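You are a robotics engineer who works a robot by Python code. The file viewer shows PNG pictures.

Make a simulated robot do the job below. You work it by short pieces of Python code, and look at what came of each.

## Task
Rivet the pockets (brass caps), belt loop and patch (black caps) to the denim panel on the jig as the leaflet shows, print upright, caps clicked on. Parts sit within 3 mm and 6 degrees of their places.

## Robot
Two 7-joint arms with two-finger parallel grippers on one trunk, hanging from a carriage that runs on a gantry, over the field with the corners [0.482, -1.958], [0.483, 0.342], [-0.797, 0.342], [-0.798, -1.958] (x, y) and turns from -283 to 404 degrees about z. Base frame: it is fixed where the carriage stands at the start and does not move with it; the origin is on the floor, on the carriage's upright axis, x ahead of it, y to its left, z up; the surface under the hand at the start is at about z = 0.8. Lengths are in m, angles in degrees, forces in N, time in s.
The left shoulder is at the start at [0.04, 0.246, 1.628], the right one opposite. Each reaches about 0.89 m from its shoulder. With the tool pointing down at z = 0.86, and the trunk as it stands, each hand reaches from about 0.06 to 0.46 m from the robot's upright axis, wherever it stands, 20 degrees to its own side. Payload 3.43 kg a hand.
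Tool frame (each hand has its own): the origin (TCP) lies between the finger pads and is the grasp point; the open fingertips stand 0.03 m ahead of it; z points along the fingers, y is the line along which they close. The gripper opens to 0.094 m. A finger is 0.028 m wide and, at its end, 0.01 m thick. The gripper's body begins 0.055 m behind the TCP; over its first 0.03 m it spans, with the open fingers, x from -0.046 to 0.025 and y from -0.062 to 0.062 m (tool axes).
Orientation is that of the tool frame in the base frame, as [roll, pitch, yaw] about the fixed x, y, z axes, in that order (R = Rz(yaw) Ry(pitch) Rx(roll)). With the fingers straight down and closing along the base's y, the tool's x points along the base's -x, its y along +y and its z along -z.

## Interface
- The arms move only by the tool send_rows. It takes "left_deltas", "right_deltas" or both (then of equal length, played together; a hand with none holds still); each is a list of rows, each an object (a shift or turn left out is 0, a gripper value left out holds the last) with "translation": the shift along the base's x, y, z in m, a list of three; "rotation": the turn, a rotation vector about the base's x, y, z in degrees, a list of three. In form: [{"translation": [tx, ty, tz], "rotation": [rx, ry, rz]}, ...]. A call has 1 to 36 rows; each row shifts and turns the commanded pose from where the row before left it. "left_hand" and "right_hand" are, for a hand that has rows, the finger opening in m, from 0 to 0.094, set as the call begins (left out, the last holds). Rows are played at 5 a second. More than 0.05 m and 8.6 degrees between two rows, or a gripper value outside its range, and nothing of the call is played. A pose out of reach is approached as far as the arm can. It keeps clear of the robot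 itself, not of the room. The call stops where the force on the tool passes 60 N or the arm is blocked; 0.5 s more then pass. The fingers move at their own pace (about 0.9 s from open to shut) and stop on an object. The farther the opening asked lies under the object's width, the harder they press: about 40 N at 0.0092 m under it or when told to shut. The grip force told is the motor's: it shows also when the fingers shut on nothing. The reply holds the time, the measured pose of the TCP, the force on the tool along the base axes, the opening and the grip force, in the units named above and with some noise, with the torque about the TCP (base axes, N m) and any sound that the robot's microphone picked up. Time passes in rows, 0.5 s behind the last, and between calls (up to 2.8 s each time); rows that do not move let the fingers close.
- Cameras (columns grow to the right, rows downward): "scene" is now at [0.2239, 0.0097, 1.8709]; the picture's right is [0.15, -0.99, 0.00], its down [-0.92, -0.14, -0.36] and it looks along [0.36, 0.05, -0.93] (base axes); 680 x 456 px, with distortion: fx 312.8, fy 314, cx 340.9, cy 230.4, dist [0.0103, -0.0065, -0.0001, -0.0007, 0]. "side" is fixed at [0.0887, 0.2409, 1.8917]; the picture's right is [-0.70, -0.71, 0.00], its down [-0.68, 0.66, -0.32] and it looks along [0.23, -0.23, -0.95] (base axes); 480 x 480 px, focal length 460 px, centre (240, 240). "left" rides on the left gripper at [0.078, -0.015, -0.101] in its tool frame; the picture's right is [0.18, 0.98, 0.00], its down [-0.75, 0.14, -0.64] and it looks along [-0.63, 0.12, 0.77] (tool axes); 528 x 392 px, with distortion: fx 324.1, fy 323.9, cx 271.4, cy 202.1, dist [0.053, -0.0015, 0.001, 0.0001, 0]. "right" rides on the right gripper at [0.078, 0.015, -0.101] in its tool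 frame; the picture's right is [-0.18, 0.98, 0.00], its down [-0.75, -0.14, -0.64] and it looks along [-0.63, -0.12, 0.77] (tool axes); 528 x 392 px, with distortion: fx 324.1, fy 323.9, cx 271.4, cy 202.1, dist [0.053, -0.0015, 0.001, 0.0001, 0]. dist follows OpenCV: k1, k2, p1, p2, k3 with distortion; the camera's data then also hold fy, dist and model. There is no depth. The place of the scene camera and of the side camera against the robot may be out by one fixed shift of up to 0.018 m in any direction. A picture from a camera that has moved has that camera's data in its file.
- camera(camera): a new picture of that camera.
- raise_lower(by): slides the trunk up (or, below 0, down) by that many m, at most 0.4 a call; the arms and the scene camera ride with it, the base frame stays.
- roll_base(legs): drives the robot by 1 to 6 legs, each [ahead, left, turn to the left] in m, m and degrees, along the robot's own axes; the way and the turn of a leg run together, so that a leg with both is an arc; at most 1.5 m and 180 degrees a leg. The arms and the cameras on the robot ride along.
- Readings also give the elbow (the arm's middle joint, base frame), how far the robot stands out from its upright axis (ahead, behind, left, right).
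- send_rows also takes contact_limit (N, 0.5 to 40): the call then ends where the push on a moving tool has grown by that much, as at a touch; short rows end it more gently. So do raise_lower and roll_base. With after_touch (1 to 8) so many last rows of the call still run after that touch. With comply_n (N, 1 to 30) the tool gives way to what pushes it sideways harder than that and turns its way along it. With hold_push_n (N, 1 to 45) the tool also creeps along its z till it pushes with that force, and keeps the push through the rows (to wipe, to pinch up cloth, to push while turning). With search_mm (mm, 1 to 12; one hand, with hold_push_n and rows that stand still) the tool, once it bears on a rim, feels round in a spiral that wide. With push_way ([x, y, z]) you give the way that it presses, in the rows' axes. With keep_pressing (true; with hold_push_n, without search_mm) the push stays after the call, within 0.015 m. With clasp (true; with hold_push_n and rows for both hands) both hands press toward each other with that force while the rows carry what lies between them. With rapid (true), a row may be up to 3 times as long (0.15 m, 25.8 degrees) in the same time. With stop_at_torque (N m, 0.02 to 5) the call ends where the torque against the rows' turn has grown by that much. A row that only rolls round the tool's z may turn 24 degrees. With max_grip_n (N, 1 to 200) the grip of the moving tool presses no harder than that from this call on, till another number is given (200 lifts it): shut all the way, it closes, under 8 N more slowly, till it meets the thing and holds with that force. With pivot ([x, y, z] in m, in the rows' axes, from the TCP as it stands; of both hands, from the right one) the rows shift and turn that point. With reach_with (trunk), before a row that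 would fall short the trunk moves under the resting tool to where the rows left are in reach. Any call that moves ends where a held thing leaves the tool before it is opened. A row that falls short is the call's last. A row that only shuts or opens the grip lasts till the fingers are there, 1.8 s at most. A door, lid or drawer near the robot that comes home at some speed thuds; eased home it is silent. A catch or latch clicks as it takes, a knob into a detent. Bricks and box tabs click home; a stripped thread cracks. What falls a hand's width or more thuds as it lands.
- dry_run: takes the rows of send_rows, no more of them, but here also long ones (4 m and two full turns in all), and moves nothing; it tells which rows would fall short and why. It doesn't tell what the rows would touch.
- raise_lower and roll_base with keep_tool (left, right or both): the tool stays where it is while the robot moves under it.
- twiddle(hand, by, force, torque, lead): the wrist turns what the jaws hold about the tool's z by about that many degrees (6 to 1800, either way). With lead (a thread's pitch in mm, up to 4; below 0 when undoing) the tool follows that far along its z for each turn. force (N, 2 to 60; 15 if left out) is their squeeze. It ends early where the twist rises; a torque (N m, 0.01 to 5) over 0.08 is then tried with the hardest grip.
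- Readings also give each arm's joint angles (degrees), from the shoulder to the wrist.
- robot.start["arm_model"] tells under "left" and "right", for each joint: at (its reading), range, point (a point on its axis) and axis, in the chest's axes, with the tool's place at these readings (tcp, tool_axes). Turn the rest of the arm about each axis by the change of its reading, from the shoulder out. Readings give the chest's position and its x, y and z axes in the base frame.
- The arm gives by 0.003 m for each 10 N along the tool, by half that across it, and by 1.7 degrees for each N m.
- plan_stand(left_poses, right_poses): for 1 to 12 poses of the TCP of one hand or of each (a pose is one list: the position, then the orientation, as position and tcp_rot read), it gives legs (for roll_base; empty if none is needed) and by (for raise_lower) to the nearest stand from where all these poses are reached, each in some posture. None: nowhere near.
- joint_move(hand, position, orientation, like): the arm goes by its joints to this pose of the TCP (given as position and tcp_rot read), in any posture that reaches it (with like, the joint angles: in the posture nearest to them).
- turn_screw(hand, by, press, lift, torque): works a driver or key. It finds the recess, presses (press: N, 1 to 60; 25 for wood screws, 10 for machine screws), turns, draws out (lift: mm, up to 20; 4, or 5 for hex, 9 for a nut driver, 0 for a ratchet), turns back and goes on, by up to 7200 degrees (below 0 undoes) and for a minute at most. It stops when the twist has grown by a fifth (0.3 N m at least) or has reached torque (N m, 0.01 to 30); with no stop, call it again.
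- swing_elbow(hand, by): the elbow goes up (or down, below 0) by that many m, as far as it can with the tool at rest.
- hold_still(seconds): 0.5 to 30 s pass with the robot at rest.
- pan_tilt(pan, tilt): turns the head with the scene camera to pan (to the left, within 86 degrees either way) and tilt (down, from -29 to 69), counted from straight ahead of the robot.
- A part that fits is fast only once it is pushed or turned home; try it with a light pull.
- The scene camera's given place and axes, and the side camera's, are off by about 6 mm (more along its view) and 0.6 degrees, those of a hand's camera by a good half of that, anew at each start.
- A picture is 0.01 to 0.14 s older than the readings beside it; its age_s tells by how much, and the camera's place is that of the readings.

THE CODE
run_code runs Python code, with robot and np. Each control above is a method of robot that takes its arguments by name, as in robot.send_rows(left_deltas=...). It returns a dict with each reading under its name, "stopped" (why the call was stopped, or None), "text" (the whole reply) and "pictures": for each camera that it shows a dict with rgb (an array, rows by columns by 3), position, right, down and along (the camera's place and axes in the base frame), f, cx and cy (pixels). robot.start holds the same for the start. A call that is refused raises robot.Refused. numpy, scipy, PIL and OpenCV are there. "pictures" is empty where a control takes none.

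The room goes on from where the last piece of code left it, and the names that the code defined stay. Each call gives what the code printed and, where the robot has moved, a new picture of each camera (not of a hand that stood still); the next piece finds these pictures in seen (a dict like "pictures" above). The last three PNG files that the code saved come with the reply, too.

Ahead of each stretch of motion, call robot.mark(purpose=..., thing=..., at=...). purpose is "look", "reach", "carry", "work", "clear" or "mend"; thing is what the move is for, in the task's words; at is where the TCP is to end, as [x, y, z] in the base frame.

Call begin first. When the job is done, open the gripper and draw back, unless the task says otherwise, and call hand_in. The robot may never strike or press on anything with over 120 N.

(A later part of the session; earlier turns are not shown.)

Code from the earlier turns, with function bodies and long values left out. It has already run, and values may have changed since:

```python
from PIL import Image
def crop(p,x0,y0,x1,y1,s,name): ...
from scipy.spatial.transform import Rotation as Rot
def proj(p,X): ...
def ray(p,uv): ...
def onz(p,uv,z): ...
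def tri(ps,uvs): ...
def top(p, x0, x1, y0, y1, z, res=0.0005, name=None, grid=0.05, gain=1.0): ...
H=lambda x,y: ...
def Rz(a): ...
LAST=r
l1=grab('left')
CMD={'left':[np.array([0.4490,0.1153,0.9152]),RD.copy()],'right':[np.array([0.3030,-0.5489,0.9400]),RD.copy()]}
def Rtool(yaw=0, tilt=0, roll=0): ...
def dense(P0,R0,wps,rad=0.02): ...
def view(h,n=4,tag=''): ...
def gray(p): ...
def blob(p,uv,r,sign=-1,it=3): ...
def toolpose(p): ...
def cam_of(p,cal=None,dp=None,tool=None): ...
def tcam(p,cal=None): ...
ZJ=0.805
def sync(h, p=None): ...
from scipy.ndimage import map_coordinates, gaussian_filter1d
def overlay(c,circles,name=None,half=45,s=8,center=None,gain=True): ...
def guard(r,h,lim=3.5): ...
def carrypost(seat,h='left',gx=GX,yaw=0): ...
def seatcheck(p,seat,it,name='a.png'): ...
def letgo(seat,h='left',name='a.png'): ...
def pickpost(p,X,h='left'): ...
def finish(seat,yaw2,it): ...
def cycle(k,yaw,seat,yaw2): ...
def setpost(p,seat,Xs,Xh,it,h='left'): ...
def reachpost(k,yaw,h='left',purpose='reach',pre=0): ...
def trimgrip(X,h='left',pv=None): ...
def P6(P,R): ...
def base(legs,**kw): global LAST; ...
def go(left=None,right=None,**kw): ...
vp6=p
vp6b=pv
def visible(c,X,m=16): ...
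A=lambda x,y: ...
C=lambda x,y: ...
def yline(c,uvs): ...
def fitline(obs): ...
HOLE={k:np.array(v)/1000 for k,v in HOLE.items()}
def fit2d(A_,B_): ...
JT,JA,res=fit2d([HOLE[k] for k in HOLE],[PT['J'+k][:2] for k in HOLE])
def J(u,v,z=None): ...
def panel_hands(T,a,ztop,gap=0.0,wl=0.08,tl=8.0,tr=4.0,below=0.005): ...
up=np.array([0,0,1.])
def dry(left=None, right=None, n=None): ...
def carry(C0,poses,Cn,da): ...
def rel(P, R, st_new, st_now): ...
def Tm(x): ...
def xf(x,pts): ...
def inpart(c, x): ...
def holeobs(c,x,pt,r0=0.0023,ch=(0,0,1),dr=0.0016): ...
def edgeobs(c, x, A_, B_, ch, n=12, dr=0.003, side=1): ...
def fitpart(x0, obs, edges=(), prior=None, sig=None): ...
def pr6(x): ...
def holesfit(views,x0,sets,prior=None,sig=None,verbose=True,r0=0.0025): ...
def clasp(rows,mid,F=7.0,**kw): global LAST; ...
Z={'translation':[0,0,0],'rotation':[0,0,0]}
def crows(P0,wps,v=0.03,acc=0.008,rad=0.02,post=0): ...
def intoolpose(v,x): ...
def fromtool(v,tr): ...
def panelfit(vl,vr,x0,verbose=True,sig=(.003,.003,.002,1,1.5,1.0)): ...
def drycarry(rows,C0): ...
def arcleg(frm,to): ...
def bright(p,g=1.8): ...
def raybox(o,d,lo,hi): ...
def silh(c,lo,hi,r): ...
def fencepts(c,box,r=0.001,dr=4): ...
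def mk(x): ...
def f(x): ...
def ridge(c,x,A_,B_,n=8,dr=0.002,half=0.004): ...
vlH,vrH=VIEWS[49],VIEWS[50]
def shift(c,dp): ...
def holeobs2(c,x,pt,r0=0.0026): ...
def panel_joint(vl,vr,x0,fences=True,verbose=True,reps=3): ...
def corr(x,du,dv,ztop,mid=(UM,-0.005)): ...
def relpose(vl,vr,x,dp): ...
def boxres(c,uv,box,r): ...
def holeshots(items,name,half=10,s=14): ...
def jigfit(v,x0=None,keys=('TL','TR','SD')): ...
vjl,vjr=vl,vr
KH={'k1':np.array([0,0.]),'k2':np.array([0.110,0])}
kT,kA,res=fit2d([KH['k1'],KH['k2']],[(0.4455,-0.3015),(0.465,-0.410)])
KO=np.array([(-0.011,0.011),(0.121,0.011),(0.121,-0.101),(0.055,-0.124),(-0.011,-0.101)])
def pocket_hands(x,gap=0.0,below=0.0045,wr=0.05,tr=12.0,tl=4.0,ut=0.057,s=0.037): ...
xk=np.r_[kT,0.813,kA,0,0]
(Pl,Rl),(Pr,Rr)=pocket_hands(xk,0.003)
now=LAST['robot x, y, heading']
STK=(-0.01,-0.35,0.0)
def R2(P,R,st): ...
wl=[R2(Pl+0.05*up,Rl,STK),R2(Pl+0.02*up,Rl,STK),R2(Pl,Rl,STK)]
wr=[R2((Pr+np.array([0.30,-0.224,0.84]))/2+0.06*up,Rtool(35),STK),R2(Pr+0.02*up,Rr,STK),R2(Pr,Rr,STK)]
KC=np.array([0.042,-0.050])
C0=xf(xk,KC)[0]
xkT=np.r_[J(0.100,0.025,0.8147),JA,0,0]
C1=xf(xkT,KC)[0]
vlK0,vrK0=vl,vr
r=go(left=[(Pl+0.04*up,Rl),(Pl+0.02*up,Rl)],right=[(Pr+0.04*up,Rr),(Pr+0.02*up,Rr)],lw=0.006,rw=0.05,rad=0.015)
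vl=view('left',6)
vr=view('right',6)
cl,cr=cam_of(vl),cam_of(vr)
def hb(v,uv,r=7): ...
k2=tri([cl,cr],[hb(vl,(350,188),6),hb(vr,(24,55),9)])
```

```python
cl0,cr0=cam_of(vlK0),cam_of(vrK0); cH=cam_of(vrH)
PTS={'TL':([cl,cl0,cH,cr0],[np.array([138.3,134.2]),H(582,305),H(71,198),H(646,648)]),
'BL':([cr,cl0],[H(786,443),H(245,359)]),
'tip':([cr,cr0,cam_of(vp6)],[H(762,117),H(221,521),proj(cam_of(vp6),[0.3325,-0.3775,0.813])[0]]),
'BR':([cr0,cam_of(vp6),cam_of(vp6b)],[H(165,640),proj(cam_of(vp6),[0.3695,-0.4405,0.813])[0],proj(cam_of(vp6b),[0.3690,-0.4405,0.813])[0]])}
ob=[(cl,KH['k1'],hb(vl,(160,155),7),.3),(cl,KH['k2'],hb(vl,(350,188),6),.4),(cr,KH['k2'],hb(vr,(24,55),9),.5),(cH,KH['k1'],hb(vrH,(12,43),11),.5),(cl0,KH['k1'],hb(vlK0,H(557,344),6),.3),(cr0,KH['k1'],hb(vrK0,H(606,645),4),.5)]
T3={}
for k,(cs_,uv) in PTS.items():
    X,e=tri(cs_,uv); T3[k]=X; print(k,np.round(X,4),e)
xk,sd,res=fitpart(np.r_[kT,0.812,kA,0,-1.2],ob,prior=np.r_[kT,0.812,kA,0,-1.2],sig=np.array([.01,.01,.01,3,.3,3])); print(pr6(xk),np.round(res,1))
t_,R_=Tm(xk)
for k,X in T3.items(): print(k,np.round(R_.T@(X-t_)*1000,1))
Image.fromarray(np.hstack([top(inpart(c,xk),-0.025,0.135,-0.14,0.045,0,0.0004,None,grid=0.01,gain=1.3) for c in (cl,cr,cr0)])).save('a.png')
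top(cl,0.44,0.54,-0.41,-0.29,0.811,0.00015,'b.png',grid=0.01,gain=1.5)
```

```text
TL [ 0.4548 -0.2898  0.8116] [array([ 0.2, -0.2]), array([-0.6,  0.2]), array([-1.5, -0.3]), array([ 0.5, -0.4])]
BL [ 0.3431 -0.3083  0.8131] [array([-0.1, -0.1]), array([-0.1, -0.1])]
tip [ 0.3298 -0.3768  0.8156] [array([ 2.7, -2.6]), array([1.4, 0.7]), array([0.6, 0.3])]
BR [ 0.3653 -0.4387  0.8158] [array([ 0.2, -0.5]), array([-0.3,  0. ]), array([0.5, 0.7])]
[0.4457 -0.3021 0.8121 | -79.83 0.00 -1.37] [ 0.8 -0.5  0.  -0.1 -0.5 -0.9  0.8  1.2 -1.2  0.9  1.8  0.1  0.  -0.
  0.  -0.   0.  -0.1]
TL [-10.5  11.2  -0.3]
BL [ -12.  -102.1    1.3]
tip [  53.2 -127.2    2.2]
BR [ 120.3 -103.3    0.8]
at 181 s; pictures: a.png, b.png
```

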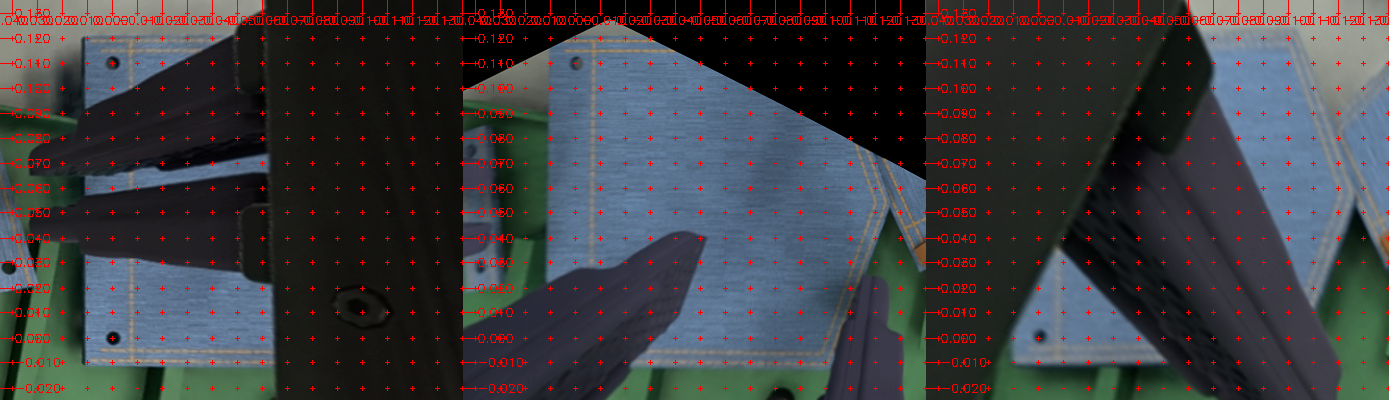

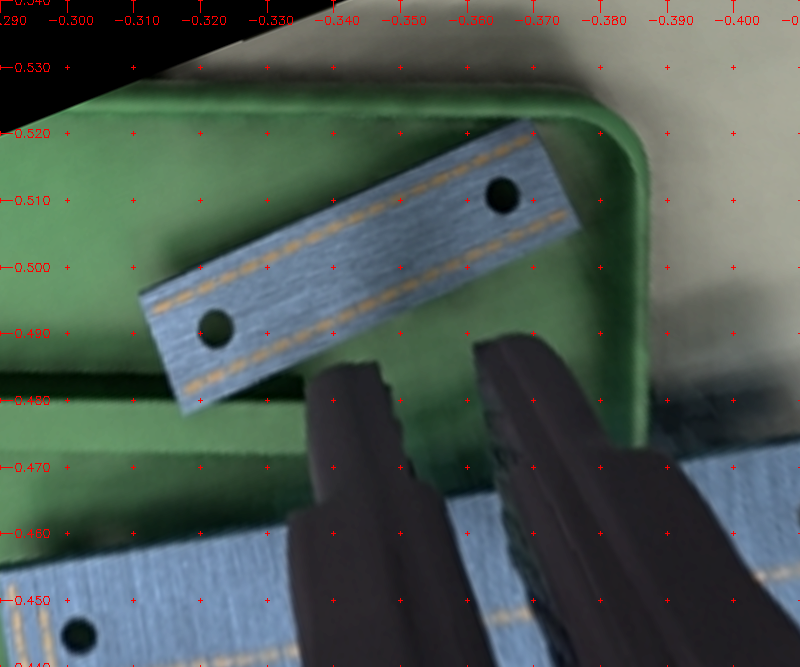

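```python
tc=tcam(l1); d=ray(tc,[(68,221),(466,271),(20,294),(509,347),(20,310)])
for dd in d: print(np.round(tc['position']+dd*(0.025-tc['position'][0])/dd[0],4))
xk[4]=-0.6
KO=np.array([(-0.011,0.011),(0.121,0.011),(0.121,-0.102),(0.055,-0.126),(-0.011,-0.102)])
def pocket_hands(x,gap=0.0,below=0.0038,w=0.03,tl=15.0,ut=0.057,s=0.037):
    t,M=Tm(x); out=[]
    d=KO[4]-KO[3]; d=d/np.linalg.norm(d); n=np.array([-d[1],d[0]]); n=-n if n[1]>0 else n
    T=M@Rz(-x[3])
    # left: tool x=+u, tool y=-v, its -y finger is the outer one
    Rl=T@Rtool(x[3]-180,0,tl); Pl=xf(x,[ut,KO[0,1]+gap])[0]-Rl@[0,-w/2,0.030-below]
    na=x[3]+np.degrees(np.arctan2(n[1],n[0])); Rr=T@Rtool(na-90,0,-tl)
    Pr=xf(x,KO[3]+d*s+n*gap)[0]-Rr@[0,w/2,0.030-below]
    return (Pl,Rl),(Pr,Rr)
(Pl,Rl),(Pr,Rr)=pocket_hands(xk,0.003); print(Pl,Rl.round(2),Pr,Rr.round(2))
def boxpts(P,R,lo,hi,n=9):
    g=np.stack(np.meshgrid(*[np.linspace(a,b,n) for a,b in zip(lo,hi)]),-1).reshape(-1,3); return g@R.T+P
def boxdist(X,P,R,lo,hi):
    L=(X-P)@R; return np.linalg.norm(np.maximum(np.maximum(np.array(lo)-L,L-np.array(hi)),0),axis=1).min()
BL_,BH_=(-0.046,-0.062,-0.12),(0.025,0.062,-0.055)
def bodygap(a,b): return min(boxdist(boxpts(*a,BL_,BH_),*b,BL_,BH_),boxdist(boxpts(*b,BL_,BH_),*a,BL_,BH_))
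print('gap',bodygap(*pocket_hands(xk,0)))
PL,RL=CMD['left']; PR,RR=CMD['right']
Lw=[(Pl+0.022*up+[0.012,0,0],Rl)]; at,Ln=dense(PL,RL,[((PL+Pl)/2+[0.02,0,0.018],Rot.from_matrix([RL,Rl]).mean().as_matrix()),(Pl+0.02*up,Rl)])
print([round(bodygap(at(f_*Ln),(Pr+0.02*up,Rr)),3) for f_ in np.linspace(0,1,9)])
KC=np.array([0.042,-0.050]); C0=xf(xk,KC)[0]; C1=xf(xkT,KC)[0]; now=LAST['robot x, y, heading']
for stn in ((0.02,0.31,0),(0.03,0.25,10)):
    Cn,B=rel(C1,np.eye(3),stn,now); da=(JA-xk[3])-(stn[2]-now[2]); L=[at(Ln*.5),at(Ln),(Pl,Rl)];R_=[(PR,RR),(Pr+0.02*up,Rr),(Pr,Rr)]
    for f_,dz in ((0,0.04),(0.2,0.05),(0.4,0.05),(0.6,0.05),(0.8,0.05),(1,0.03),(1,0)):
        (a,b)=carry(C0,[(Pl,Rl),(Pr,Rr)],C0+(Cn-C0)*f_+dz*up,da*f_); L.append(a); R_.append(b)
    print(stn,np.round(Cn,3),da); print(dry(L,R_))
```

```text
[ 0.025  -0.0467 -0.0568]
[ 0.025   0.046  -0.0562]
[ 0.025  -0.0459 -0.0746]
[ 0.025   0.0457 -0.0749]
[ 0.025  -0.0443 -0.0775]
[ 0.46212301 -0.35629679  0.8425875 ] [[ 0.18 -0.95 -0.26]
 [-0.98 -0.16 -0.07]
 [ 0.02  0.27 -0.96]] [ 0.34250147 -0.3420338   0.8429528 ] [[-0.17 -0.95  0.25]
 [-0.99  0.16 -0.07]
 [ 0.03 -0.26 -0.97]]
gap 0.010207273808237051
[np.float64(0.037), np.float64(0.051), np.float64(0.058), np.float64(0.051), np.float64(0.045), np.float64(0.034), np.float64(0.025), np.float64(0.019), np.float64(0.016)]
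(0.02, 0.31, 0) [ 0.408 -0.355  0.815] 136.65524503076236
every row is in reach
(0.03, 0.25, 10) [ 0.401 -0.367  0.815] 126.65524503076236
every row is in reach
at 181 s; pictures: scene, side
```

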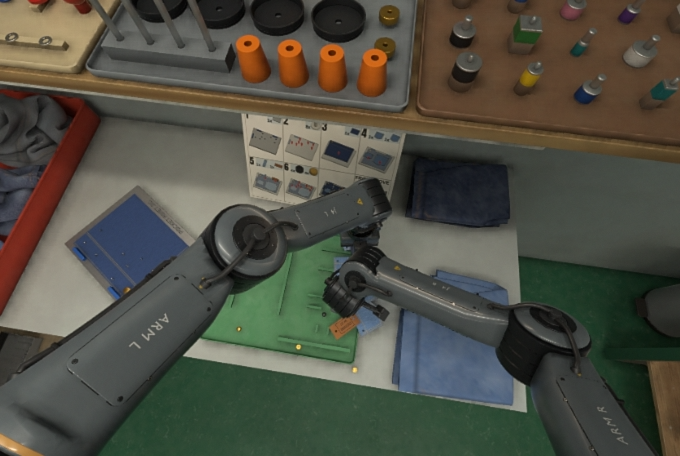

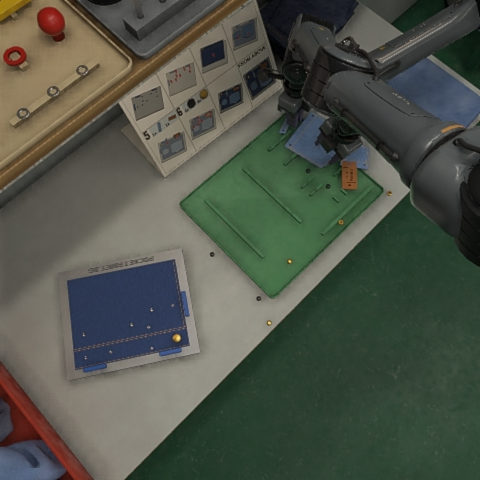

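```python
mid=((PL+Pl)/2+[0.012,0,0.016],Rot.from_matrix([RL,Rl]).mean().as_matrix())
r=go(left=[mid,(Pl+0.016*up,Rl)],right=[(Pr+0.016*up,Rr)],lw=0.03,rw=0.03,rad=0.02,v=0.04); guard(r,'left'); guard(r,'right'); print(r['left_elbow'])
vl=view('left',6); sync('left',vl); vr=view('right',6); sync('right',vr); vlK2,vrK2=vl,vr
Image.fromarray(np.hstack([top(inpart(cam_of(v),xk),-0.025,0.135,-0.14,0.045,0,0.0003,None,grid=0.01,gain=1.3) for v in (vl,vr)])).save('a.png')
```

```text
left t 184.1 pos [0.462, -0.3555, 0.8594] rot [164.4, -1.5, -79.8] F [-0.6, -0.7, -0.3] T [-0.01, -0.03, -0.02] w 0.0304 g 0.0 q [  68  -16 -143   31  -46   39 -103]
right t 184.1 pos [0.3422, -0.3414, 0.8591] rot [-165.1, -1.5, -99.9] F [0.4, -0.5, -0.2] T [-0.02, 0.01, 0.02] w 0.0303 g 0.1 q [ 45   9 -92  80 -66 -56  70]
[0.3124, -0.2138, 1.2926]
at 184 s; pictures: scene, right, left, side, a.png
```

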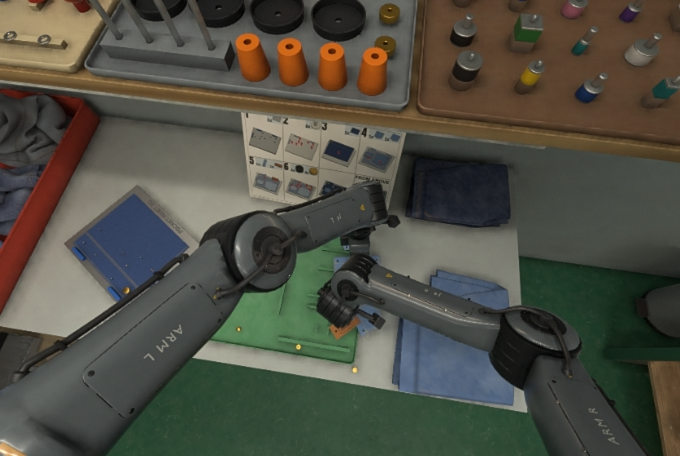

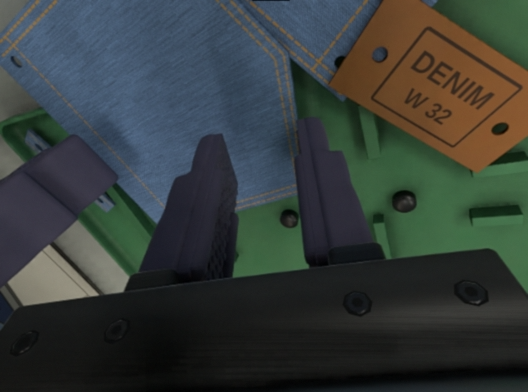

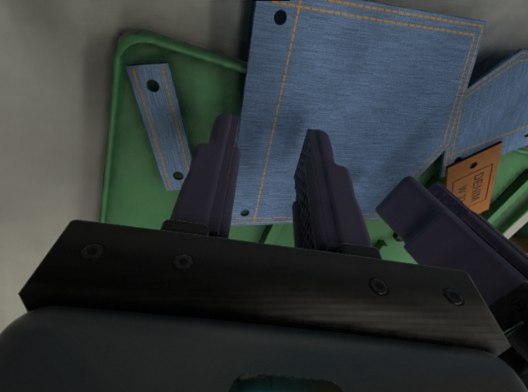

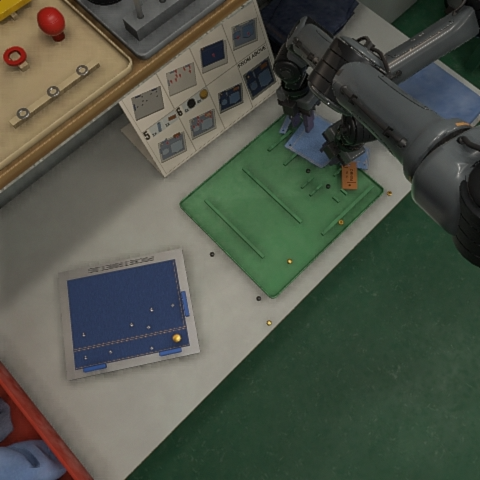

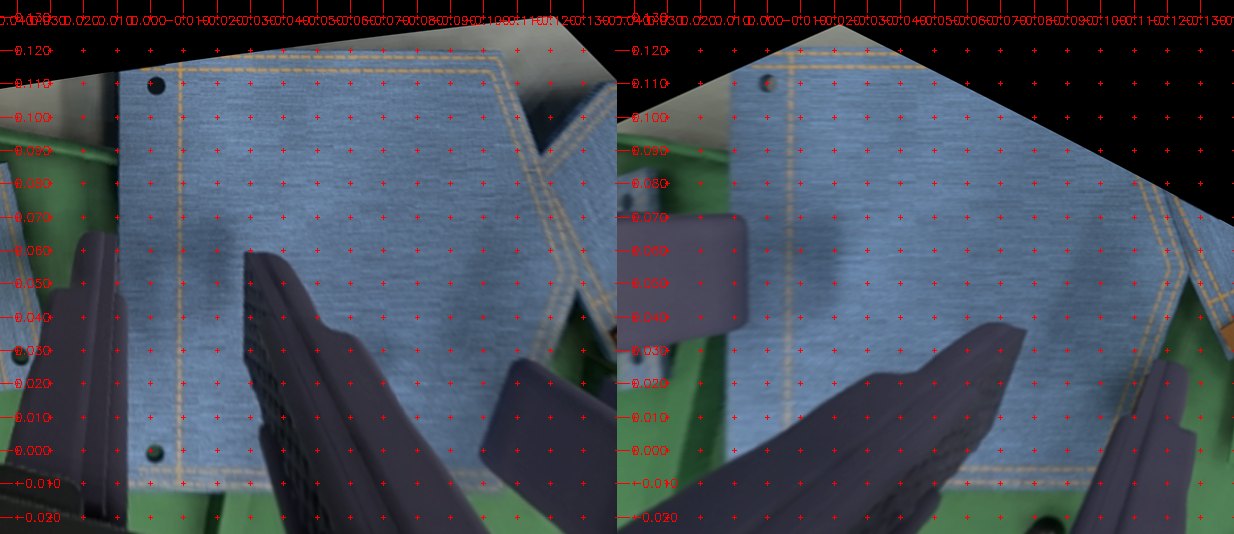

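```python
print(vl['meas'][0],toolpose(vl)[0],vr['meas'][0],toolpose(vr)[0])
Vk=Rz(xk[3])@[0,1,0]
Pl2=Pl-0.001*Vk
r=go(left=[(Pl2+0.009*up,Rl),(Pl2,Rl)],right=[(Pr+0.009*up,Rr),(Pr,Rr)],v=0.004,acc=0.004,rad=0.003,contact_limit=2.5); guard(r,'left'); guard(r,'right')
vl=view('left',6); sync('left',vl); vr=view('right',6); sync('right',vr); vlK3,vrK3=vl,vr
def pocketfeat(c,x,h):
    ob=[];ed=[]
    for k in (('k1','k2') if h=='left' else ('k2',)):
        uv0=proj(c,xf(x,HOLE[k]))[0]
        if not(9<uv0[0]<519 and 9<uv0[1]<232): continue
        uv,rr,q=holeobs2(c,x,HOLE[k])
        if q>0.7 and abs(rr-0.0026)<0.0003: ob.append((c,HOLE[k],uv,0.3))
    return ob
t_,R_=Tm(xk)
for v,y in ((vl,-0.015),(vr,0.015)):
    c=cam_of(v); print(v['hand'],[np.round(R_.T@(c['P']+c['R']@[s*0.0138,y,0.03]-t_)*1000,1) for s in (-1,1)],np.round(R_.T@(c['P']+c['R']@[0,-y,0.03]-t_)*1000,1))
Image.fromarray(np.hstack([top(inpart(cam_of(v),xk),-0.025,0.135,-0.14,0.045,0,0.0003,None,grid=0.01,gain=1.3) for v in (vl,vr)])).save('a.png')
```

```text
[ 0.462  -0.3555  0.8594] [ 0.46128935 -0.3556525   0.85868778] [ 0.3422 -0.3414  0.8591] [ 0.34217699 -0.34127409  0.85869335]
left t 186.2 pos [0.4613, -0.3584, 0.8446] rot [164.4, -1.4, -79.8] F [-0.8, 0.1, -0.3] T [-0.01, 0.02, -0.01] w 0.0304 g 0.0 q [  62  -20 -148   20  -46   44 -105]
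right t 186.2 pos [0.3427, -0.344, 0.8434] rot [-165.2, -1.5, -99.8] F [0.9, 0.4, 0.3] T [-0.04, -0.01, 0.0] w 0.0303 g 0.0 q [ 45   9 -94  78 -62 -55  67]
left [array([44.3, 11.4, -2.3]), array([71.9, 11.4, -2.3])] [ 58.2 -17.6   5.4]
right [array([   8.3, -110.6,   -2.6]), array([  34.2, -120.1,   -2.6])] [ 31.2 -88.1   5.1]
at 186 s; pictures: scene, right, left, side, a.png
```

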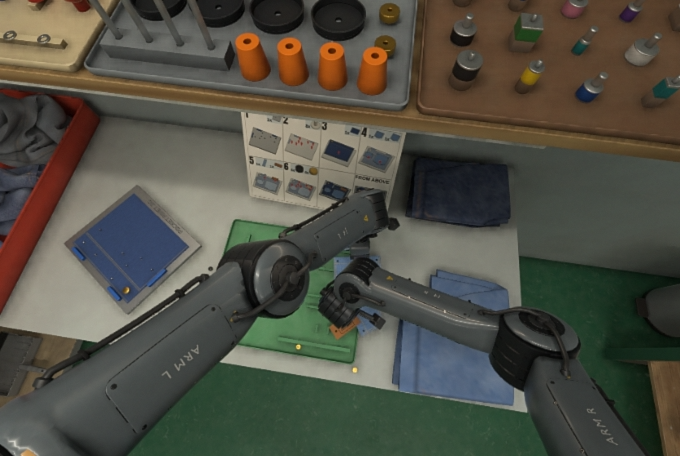

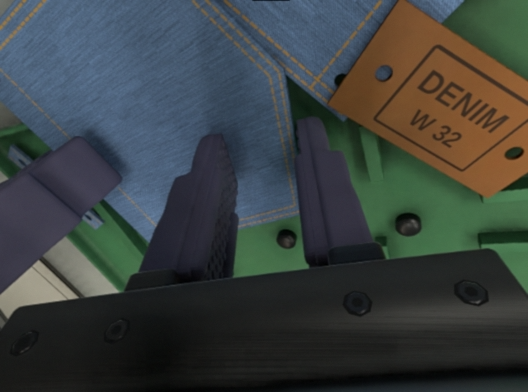

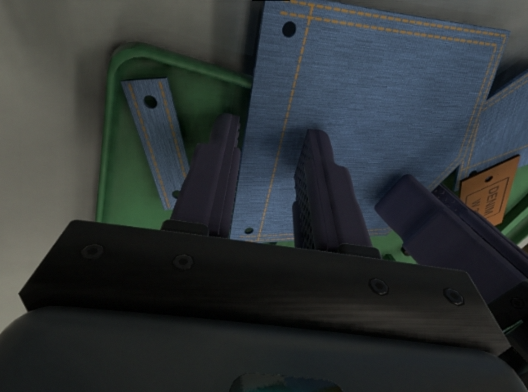

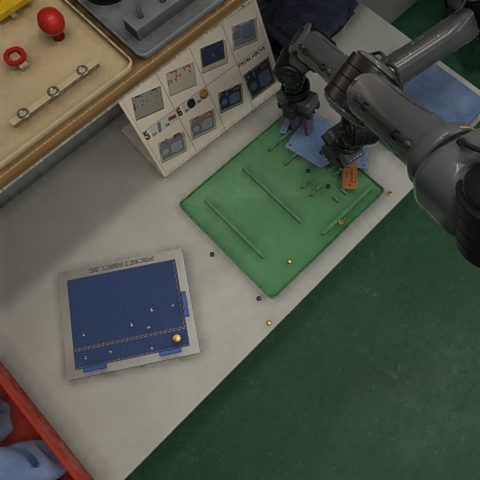

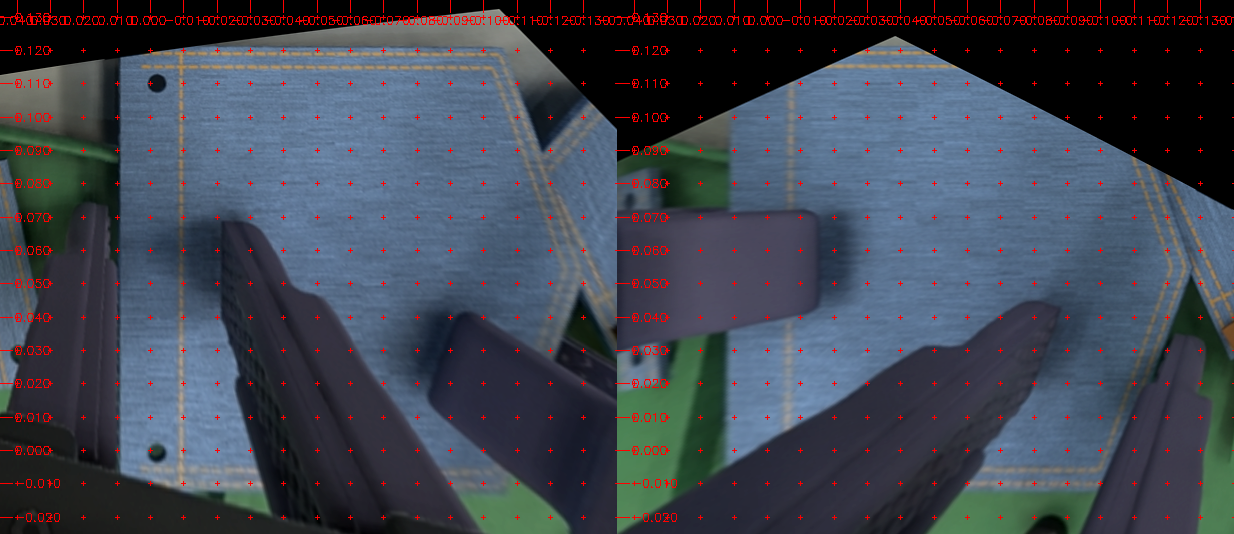

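```python
C0=xf(xk,KC)[0]
robot.mark(purpose="work",thing="large pocket (clasp between both hands)",at=list(map(float,CMD['right'][0])))
r=clasp([{'translation':[0,0,-0.0015],'rotation':[0,0,0]}]+[Z]*5,C0,F=5.0)
vl=view('left',4); sync('left',vl); vr=view('right',4); sync('right',vr)
Image.fromarray(np.hstack([top(inpart(cam_of(v),xk),-0.025,0.135,-0.14,0.045,0,0.0003,None,grid=0.01,gain=1.3) for v in (vl,vr)])).save('a.png')
```

```text
left t 187.6 pos [0.4572, -0.3562, 0.842] rot [164.7, -1.5, -79.8] F [4.5, -0.6, -0.5] T [0.01, -0.1, -0.01] w 0.0308 g 1.4 q [  63  -19 -144   22  -48   40 -107]
right t 187.6 pos [0.3453, -0.3436, 0.8423] rot [-165.7, -1.7, -99.6] F [-5.8, -0.6, 0.4] T [-0.01, 0.2, 0.05] w 0.0309 g 2.4 q [ 45   8 -94  78 -62 -55  67]
at 188 s; pictures: scene, left, side, a.png
```

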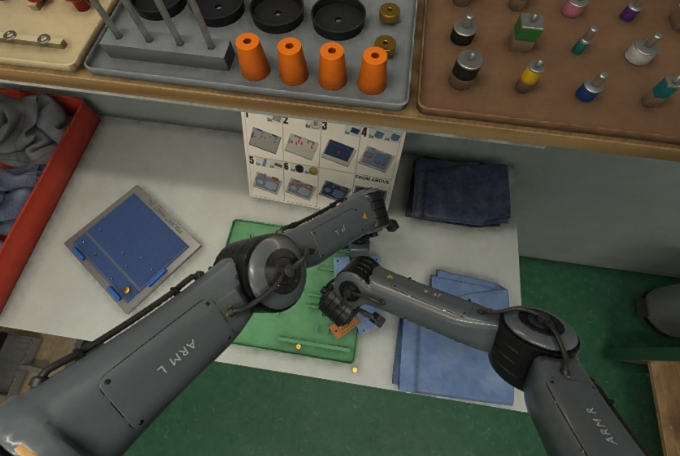

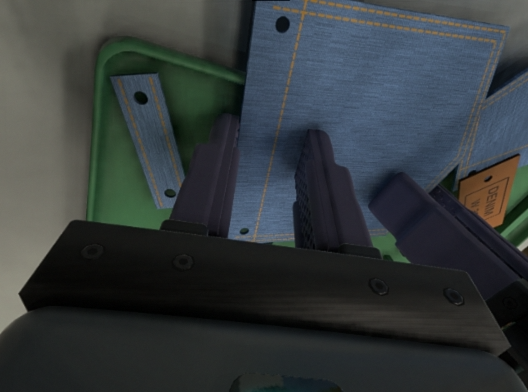

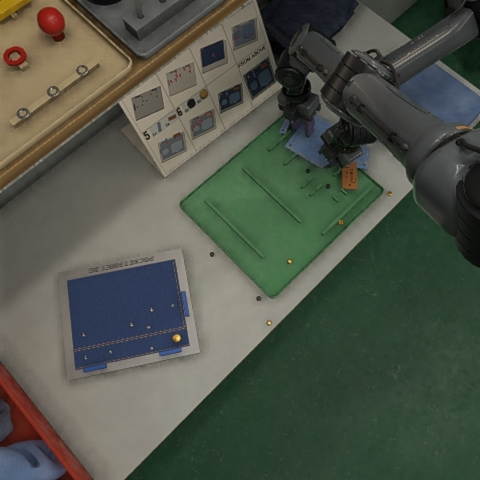

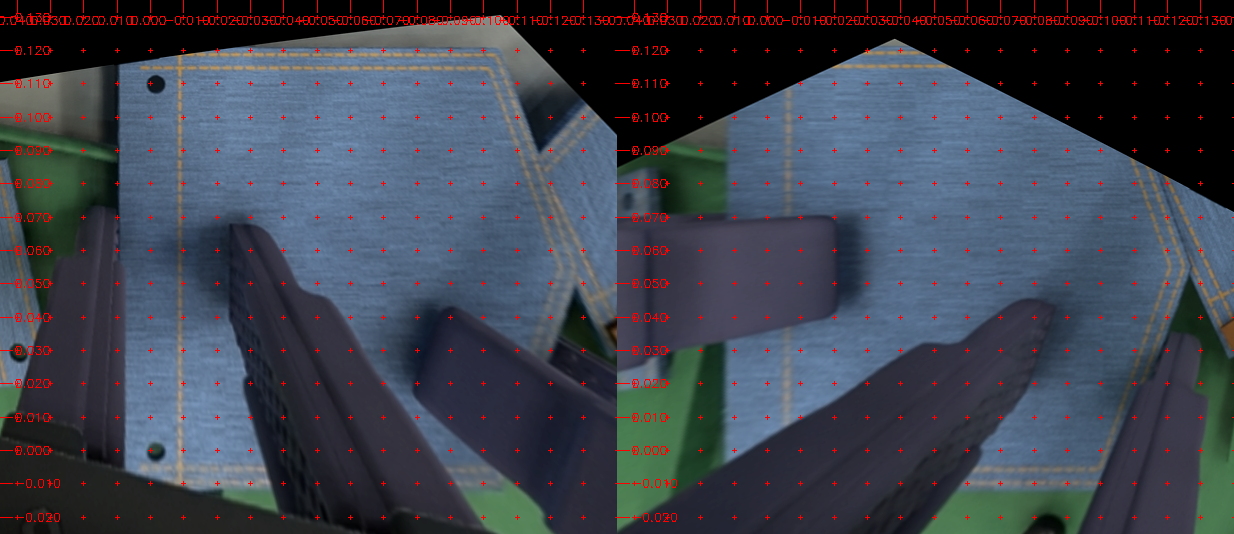

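```python
robot.mark(purpose="carry",thing="large pocket to its posts",at=[0.3935,0.3405,0.845])
t_,R_=Tm(xk); dR=Rz(xk[3])@R_.T
vlK4,vrK4=vl,vr
rows=crows(C0,[(C0+0.025*up,dR)],v=0.008,acc=0.003,post=1); drycarry(rows,C0)
r=clasp(rows,C0,F=5.0)
vl=view('left',6); sync('left',vl); vr=view('right',6); sync('right',vr)
Image.fromarray(np.vstack([np.hstack([vlK4['rgb'][:260],vl['rgb'][:260]]),np.hstack([vrK4['rgb'][:260],vr['rgb'][:260]])])).save('a.png')
```

```text
left t 189.2 pos [0.4579, -0.3569, 0.8684] rot [165.8, -0.2, -79.6] F [4.6, -0.2, 0.1] T [0.0, -0.14, 0.01] w 0.0309 g 2.3 q [  68  -14 -134   33  -54   30 -109]
right t 189.2 pos [0.3465, -0.3447, 0.8668] rot [-165.2, -0.2, -99.8] F [-5.1, 0.9, -0.2] T [0.01, 0.13, 0.03] w 0.0311 g 2.7 q [ 45  10 -91  83 -66 -56  70]
at 189 s; pictures: scene, right, left, side, a.png
```

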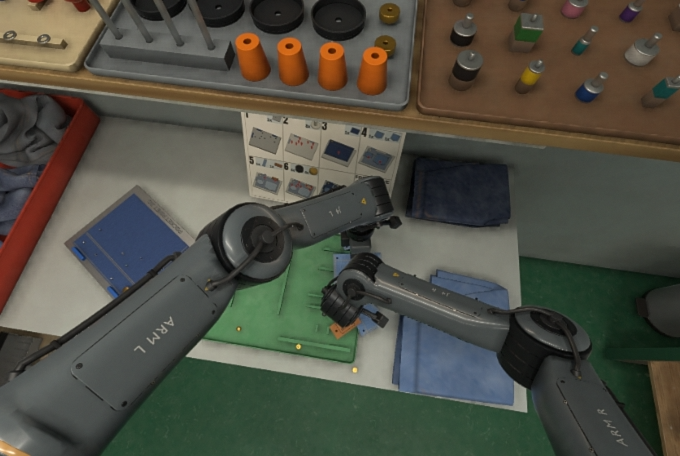

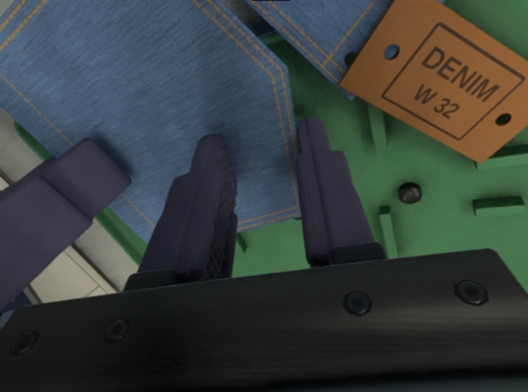

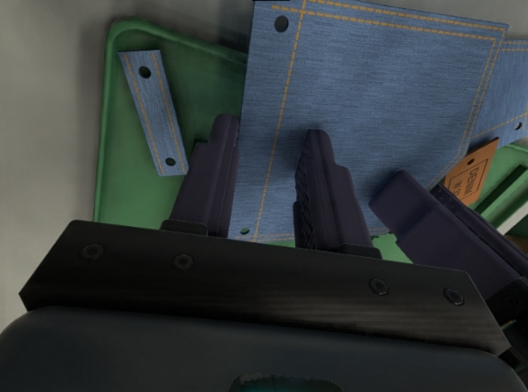

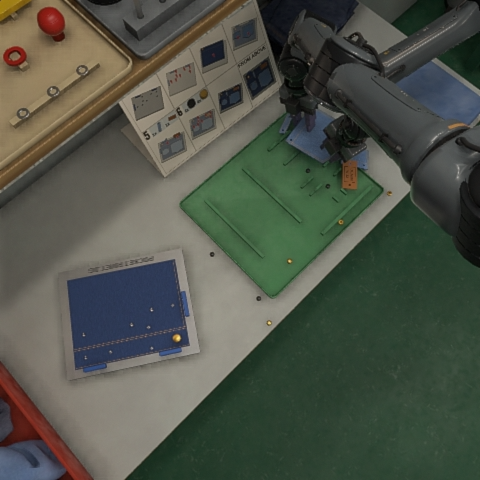

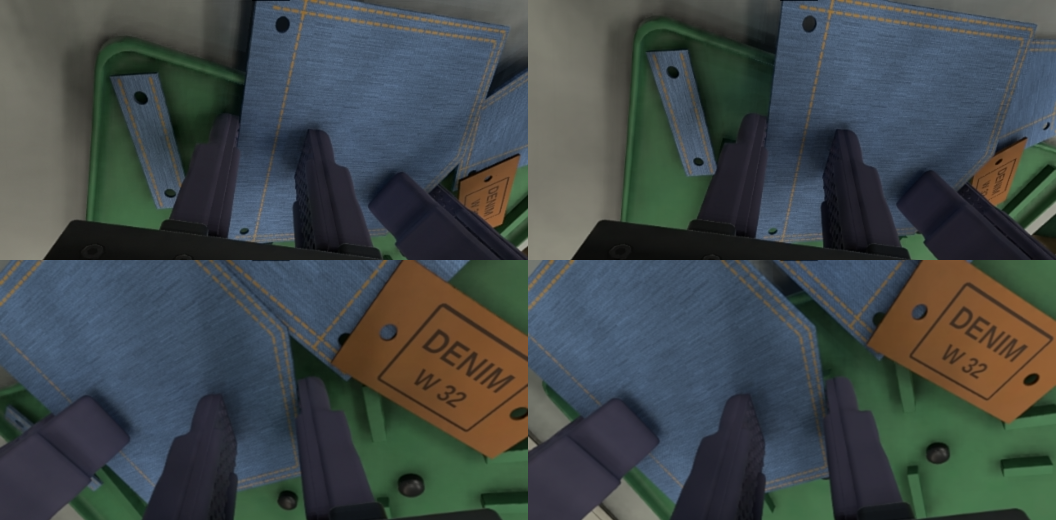

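```python
def pocketfit(vl,x0,verbose=True):
    # pocket pose from the left camera alone (tool frame truth), holes + stitch lines + edges
    c=cam_of(vl); x=np.array(x0,float)
    for rep in range(3):
        ob=pocketfeat(c,x,'left'); ed=[]
        for A_,B_,dr in KLINES:
            uv,E=ridge(c,x,A_,B_,n=6,dr=dr if rep else max(dr,0.003) if dr>0.002 else dr)
            if len(uv) and (rep or dr>0.002): ed.append((c,np.array(A_),np.array(B_),uv,0.0002))
        x,sd,res=fitpart(x,ob,ed,prior=np.array(x0),sig=np.array([.004,.004,.003,2,2,2]))
    if verbose: print('pocket',pr6(x),'sd',np.round(sd*[1e3,1e3,1e3,1,1,1],2),len(ob),len(ed),'rms %.2f'%np.sqrt(np.mean(res**2)))
    return x
# learn the stitch lines from the resting view
c=cam_of(vlK3); ob=pocketfeat(c,xk+[-0.002,0,0,0,0,0],'left'); x3,sd,res=fitpart(xk,ob,prior=xk,sig=np.array([.01,.01,.01,3,.05,.05])); print(pr6(x3),len(ob))
for A_,B_ in (((0.01,-0.007),(0.105,-0.007)),((0.115,-0.015),(0.115,-0.09)),((0.119,-0.02),(0.119,-0.09))):
    uv,E=ridge(c,x3,A_,B_,dr=0.0016); print(np.round(E[:,:2]*1000,2).T)
KLINES=[((0.01,-0.007),(0.105,-0.007),0.0025),((0.115,-0.015),(0.115,-0.09),0.0015),((0.119,-0.03),(0.119,-0.09),0.0015)]
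x4=pocketfit(vlK4,x3); KL=intoolpose(vlK4,x4)
x5=pocketfit(vl,fromtool(vl,KL)); KL=intoolpose(vl,x5)
now=LAST['robot x, y, heading']; STP=(0.02,0.31,0.0)
C0=xf(x5,KC)[0]; Cn,B=rel(xf(xkT,KC)[0]+0.04*up,np.eye(3),STP,now); da=(JA-x5[3])-(STP[2]-now[2]); print(C0,Cn,da)
rows=crows(C0,[((C0+Cn)/2,Rz(da/2)),(Cn,Rz(da))],v=0.027,acc=0.007,post=1); print(len(rows)); drycarry(rows,C0)
r=clasp(rows,C0,F=5.0); print(r['left_elbow'],r['right_elbow'])
vl=view('left',6); sync('left',vl); vr=view('right',6); sync('right',vr)
print(pr6(fromtool(vl,KL))); x5=pocketfit(vl,fromtool(vl,KL))
```

```text
[0.4442 -0.3027 0.8133 | -79.82 -0.60 -1.37] 2
[[ 10.    23.57  37.14  50.71  64.29  77.86  91.43 105.  ]
 [ -7.15  -7.15  -7.2   -7.1   -7.15  -7.2   -7.15  -7.15]]
[[114.85 114.8  114.75 114.7  114.65 114.65 114.6  114.6 ]
 [-15.   -25.71 -36.43 -47.14 -57.86 -68.57 -79.29 -90.  ]]
[[118.8  118.75 118.7  118.7  118.65 118.65 118.55 118.55]
 [-20.   -30.   -40.   -50.   -60.   -70.   -80.   -90.  ]]
pocket [0.4440 -0.3022 0.8124 | -79.83 -1.53 -1.25] sd [0.21 0.17 0.31 0.14 1.11 0.47] 2 3 rms 0.23
pocket [0.4452 -0.3022 0.8403 | -79.25 -1.18 0.02] sd [0.21 0.18 0.31 0.15 1.11 0.49] 2 3 rms 0.28
[ 0.40396002 -0.35276901  0.84131749] [ 0.40780215 -0.35485203  0.8547    ] 136.07698749780226
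34
left t 196.2 pos [0.3744, -0.3186, 0.8806] rot [165.5, -0.3, 56.1] F [-2.8, 5.2, -0.6] T [0.15, 0.06, 0.03] w 0.0309 g 2.7 q [ 46  23 -88  91 -54 -45  14]
right t 196.2 pos [0.4475, -0.4044, 0.8827] rot [-165.5, -0.1, 36.1] F [1.8, -4.5, 0.1] T [-0.14, -0.05, 0.02] w 0.0311 g 2.2 q [  75   10 -125   67  -44   13  -64]
[0.2588, 0.0033, 1.2067] [0.3415, -0.6246, 1.3265]
[0.3455 -0.3668 0.8521 | 56.43 -1.37 -0.04]
pocket [0.3465 -0.3671 0.8528 | 57.16 -2.42 0.77] sd [0.52 0.69 2.21 0.24 1.47 0.76] 1 3 rms 0.36
at 196 s; pictures: scene, right, left, side
```

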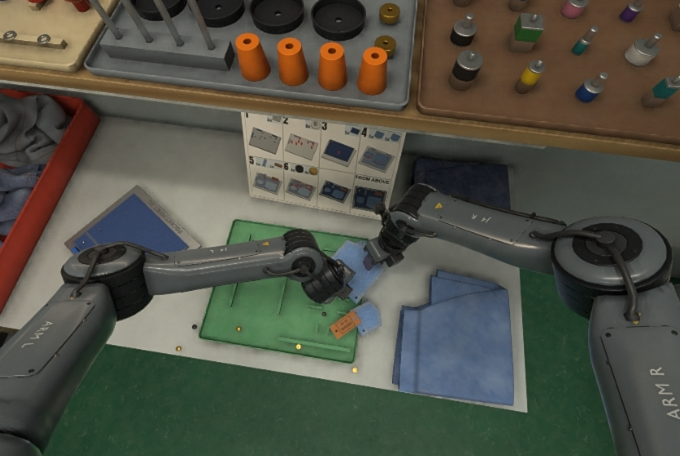

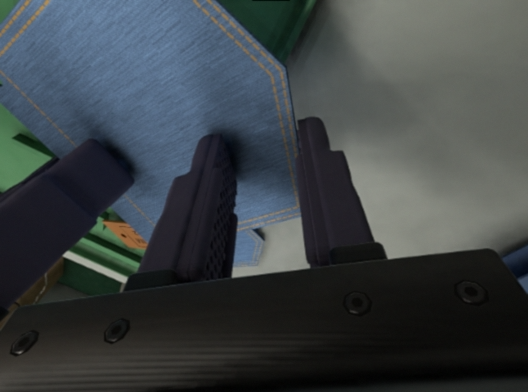

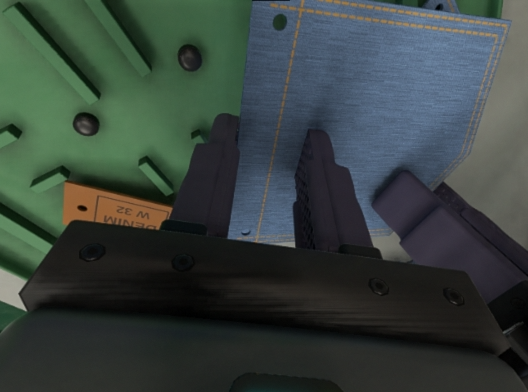

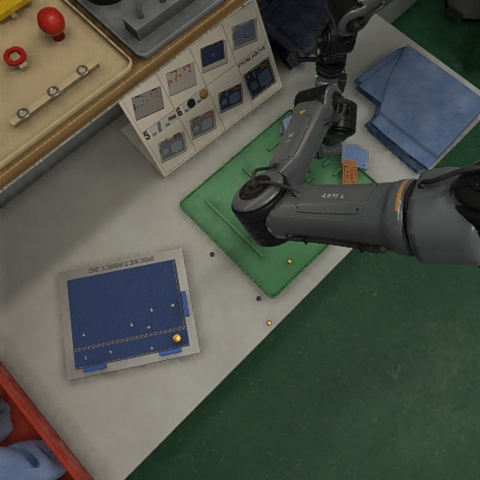

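```python
leg=arcleg(np.array(LAST['robot x, y, heading']),(0.018,0.308,0.0)); print(leg)
r=base([leg]); print(r['left_elbow'],r['right_elbow'])
vl=view('left',8); sync('left',vl); vr=view('right',8); sync('right',vr)
print(pr6(fromtool(vl,KL))); x5=pocketfit(vl,fromtool(vl,KL)); print('target',pr6(xkT))
crop(bright(vl,1.5),0,0,528,300,2.4,'a.png')
```

```text
[0.028966466739728757, 0.6558636538630772, 0.6]
left t 216.8 pos [0.4027, 0.353, 0.8816] rot [165.6, -0.1, 56.8] F [-3.7, 4.8, 0.0] T [0.13, 0.09, 0.06] w 0.0309 g 2.3 q [ 46  23 -87  91 -54 -45  14]
right t 216.8 pos [0.4786, 0.2697, 0.8824] rot [-165.4, 0.0, 37.0] F [2.2, -4.1, 0.2] T [-0.12, -0.07, 0.05] w 0.0311 g 2.6 q [  75   10 -125   66  -44   13  -64]
[0.0125, 0.3189, 0.3] [0.0107, 0.3212, 1.4313]
[0.2838, 0.6729, 1.2091] [0.3759, 0.0464, 1.3262]
[0.3742 0.3048 0.8532 | 57.26 -1.36 0.14]
pocket [0.3753 0.3048 0.8546 | 58.23 -2.29 0.66] sd [0.1  0.26 0.31 0.15 1.14 0.51] 2 3 rms 0.36
target [0.3775 0.2988 0.8147 | 57.43 0.00 0.00]
at 217 s; pictures: scene, right, left, side, a.png
```

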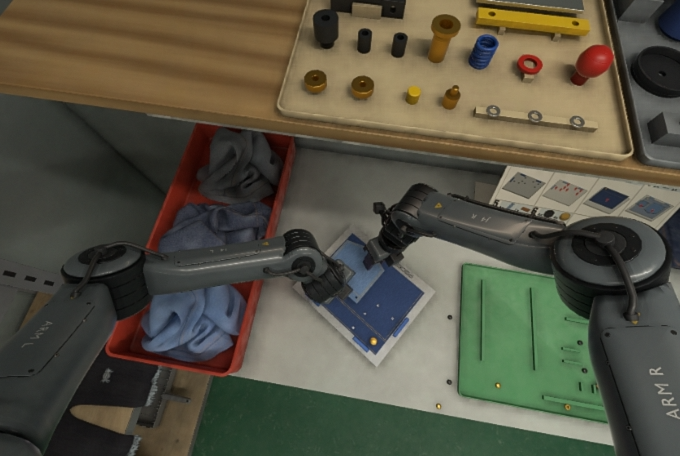

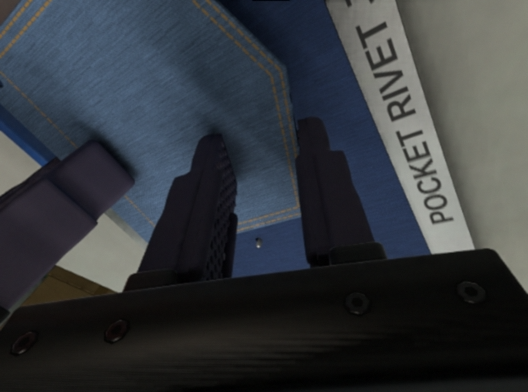

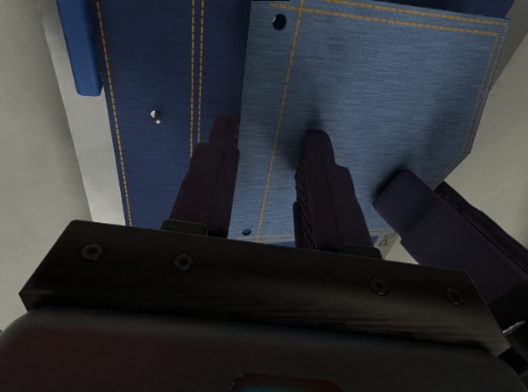

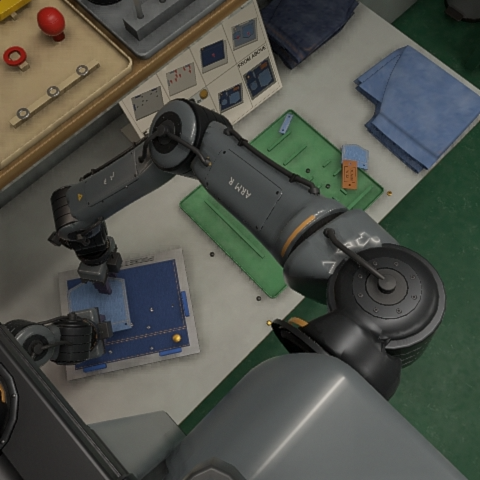

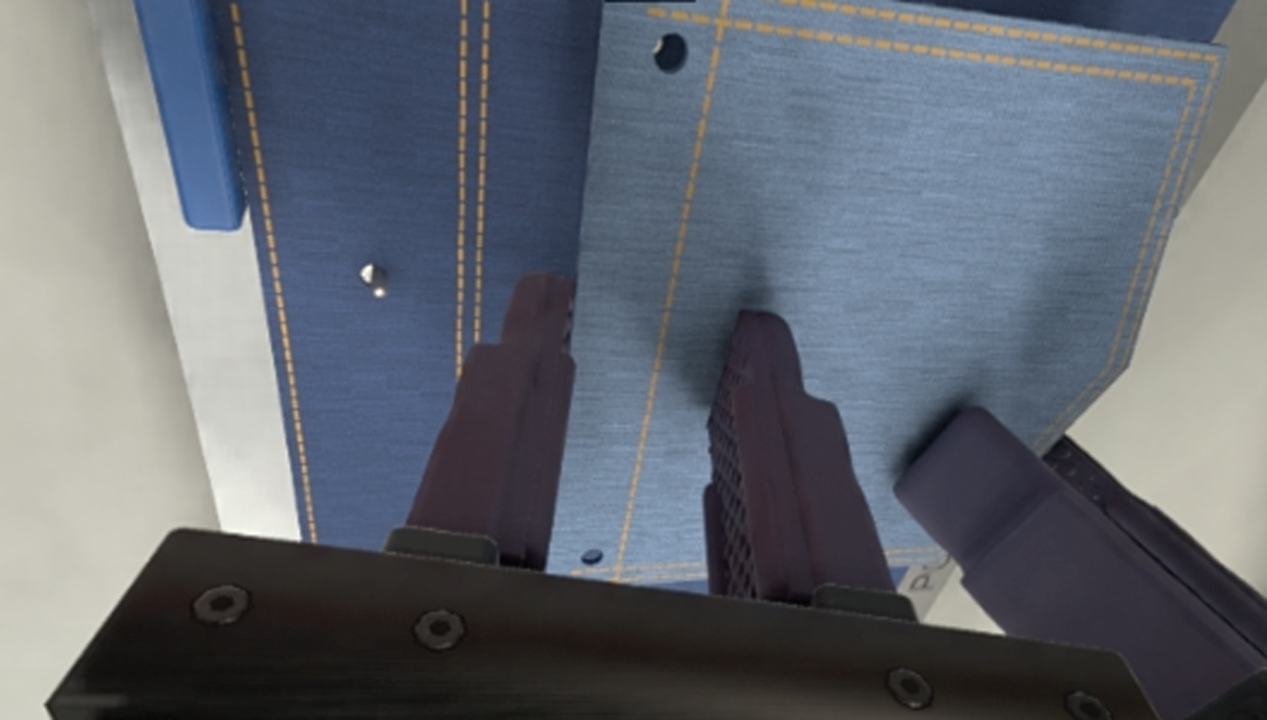

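```python
def vis(c,X,w,margin=3):
    # is the point free of the own fingers/body? (tool frame boxes)
    X=np.atleast_2d(X); o=c['R'].T@(c['position']-c['P']); L=(X-c['P'])@c['R']; uv=proj(c,X)
    ok=(uv[:,0]>4)&(uv[:,0]<523)&(uv[:,1]>5)&(uv[:,1]<386)&((X-c['position'])@c['along']>0.02)
    d=L-o; d/=np.linalg.norm(d,axis=1,keepdims=True); m=margin*0.0005
    for lo,hi in (((-0.014,w/2,-0.06),(0.0145,w/2+0.011,0.030)),((-0.014,-w/2-0.011,-0.06),(0.0145,-w/2,0.030)),((-0.014,w/2,-0.06),(0.0145,w/2+0.016,0.010)),((-0.014,-w/2-0.016,-0.06),(0.0145,-w/2,0.010)),((-0.046,-0.048,-0.09),(0.025,0.048,-0.055)),((-0.02,-w/2-0.018,-0.08),(0.02,w/2+0.018,-0.05))):
        ok&=raybox(o,d,np.array(lo),np.array(hi))>m
    return ok
def ridge2(c,x,A_,B_,w,dr=0.0016,step=0.012,hide=None):
    A_=np.array(A_,float);B_=np.array(B_,float); n=max(int(np.linalg.norm(B_-A_)/step),1)+1; S_=A_+(B_-A_)*np.linspace(0,1,n)[:,None]; d=(B_-A_)/np.linalg.norm(B_-A_); out=[]
    ok=vis(c,xf(x,S_),w)&vis(c,xf(x,S_+0.004*d),w)&vis(c,xf(x,S_-0.004*d),w)
    if hide is not None: ok&=~hide(xf(x,S_))
    for s in S_[ok]:
        uv,E=ridge(c,x,s,s+d*1e-4,n=1,dr=dr)
        if len(uv): out.append(uv[0])
    return np.array(out).reshape(-1,2)
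PLINES=[((-0.012,.097),(0.228,.097),0.003),((-0.012,.055),(0.228,.055),0.0016),((-0.012,.059),(0.228,.059),0.0016),((-0.0178,-0.10),(-0.0178,.05),0.003)]
def lineres(c,x,A_,B_,uv):
    if not len(uv): return np.zeros(0)
    X=onz(inpart(c,x),uv,0)[:,:2]; dd=(np.array(B_)-A_)/np.linalg.norm(np.array(B_)-A_); return (X-A_)@[-dd[1],dd[0]]
xP=np.r_[JT,ZJ+0.0018,JA,0,0]
for v in (vjl,vjr):
    c=cam_of(v); xj,_=jigfit(v); x=xj+[0,0,0.0018,0,0,0]
    for A_,B_,dr in PLINES:
        uv=ridge2(c,x,A_,B_,v['w'],dr); print(v['hand'],A_,np.round(lineres(c,x,A_,B_,uv)*1000,1))
    for k in ('c1','c2','l1','l2','p1','p2','t1','t2'):
        X=xf(xj,[*HOLE[k],0.008])
        if vis(c,X,v['w'])[0]:
            uv0=proj(c,X)[0]; g=gaussian_filter1d(gaussian_filter1d(gray(v),0.7,0),0.7,1); x0_,y0_=int(round(uv0[0])),int(round(uv0[1])); sub=g[y0_-4:y0_+5,x0_-4:x0_+5]; i=np.unravel_index(sub.argmax(),sub.shape)
            uv=blob(v,(x0_-4+i[1],y0_-4+i[0]),2.2,1); print('   ',k,np.round((onz(inpart(c,xj),uv,0.008)[0][:2]-HOLE[k])*1000,1))
```

```text
left (-0.012, 0.097) [1.1 1.1 1.2 1.2 1.2 1.3 1.4 1.4 1.5]
left (-0.012, 0.055) [1.2 1.2]
left (-0.012, 0.059) [1.3 1.2 1.2]
left (-0.0178, -0.1) [-0.9 -0.8 -0.9 -0.9]
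    l1 [0.4 0.2]
    l2 [0.5 0.3]
    p1 [0.5 0.5]
right (-0.012, 0.097) [0.6 1.9 2.  0.6 0.6 0.6 0.6 0.6 0.6 0.7]
right (-0.012, 0.055) [0.5 0.7 0.7 0.7 0.7 0.6 0.7 0.8 0.7 0.8 0.8]
right (-0.012, 0.059) [0.5 0.7 0.6 0.6 0.7 0.6 0.7 0.8 0.7 0.8 0.7]
right (-0.0178, -0.1) [ 0. -0.]
    p1 [-0.1  0.2]
    p2 [-1.2  0.5]
    t2 [-0.7  0.5]
at 217 s; pictures: none, as the robot has not moved
```

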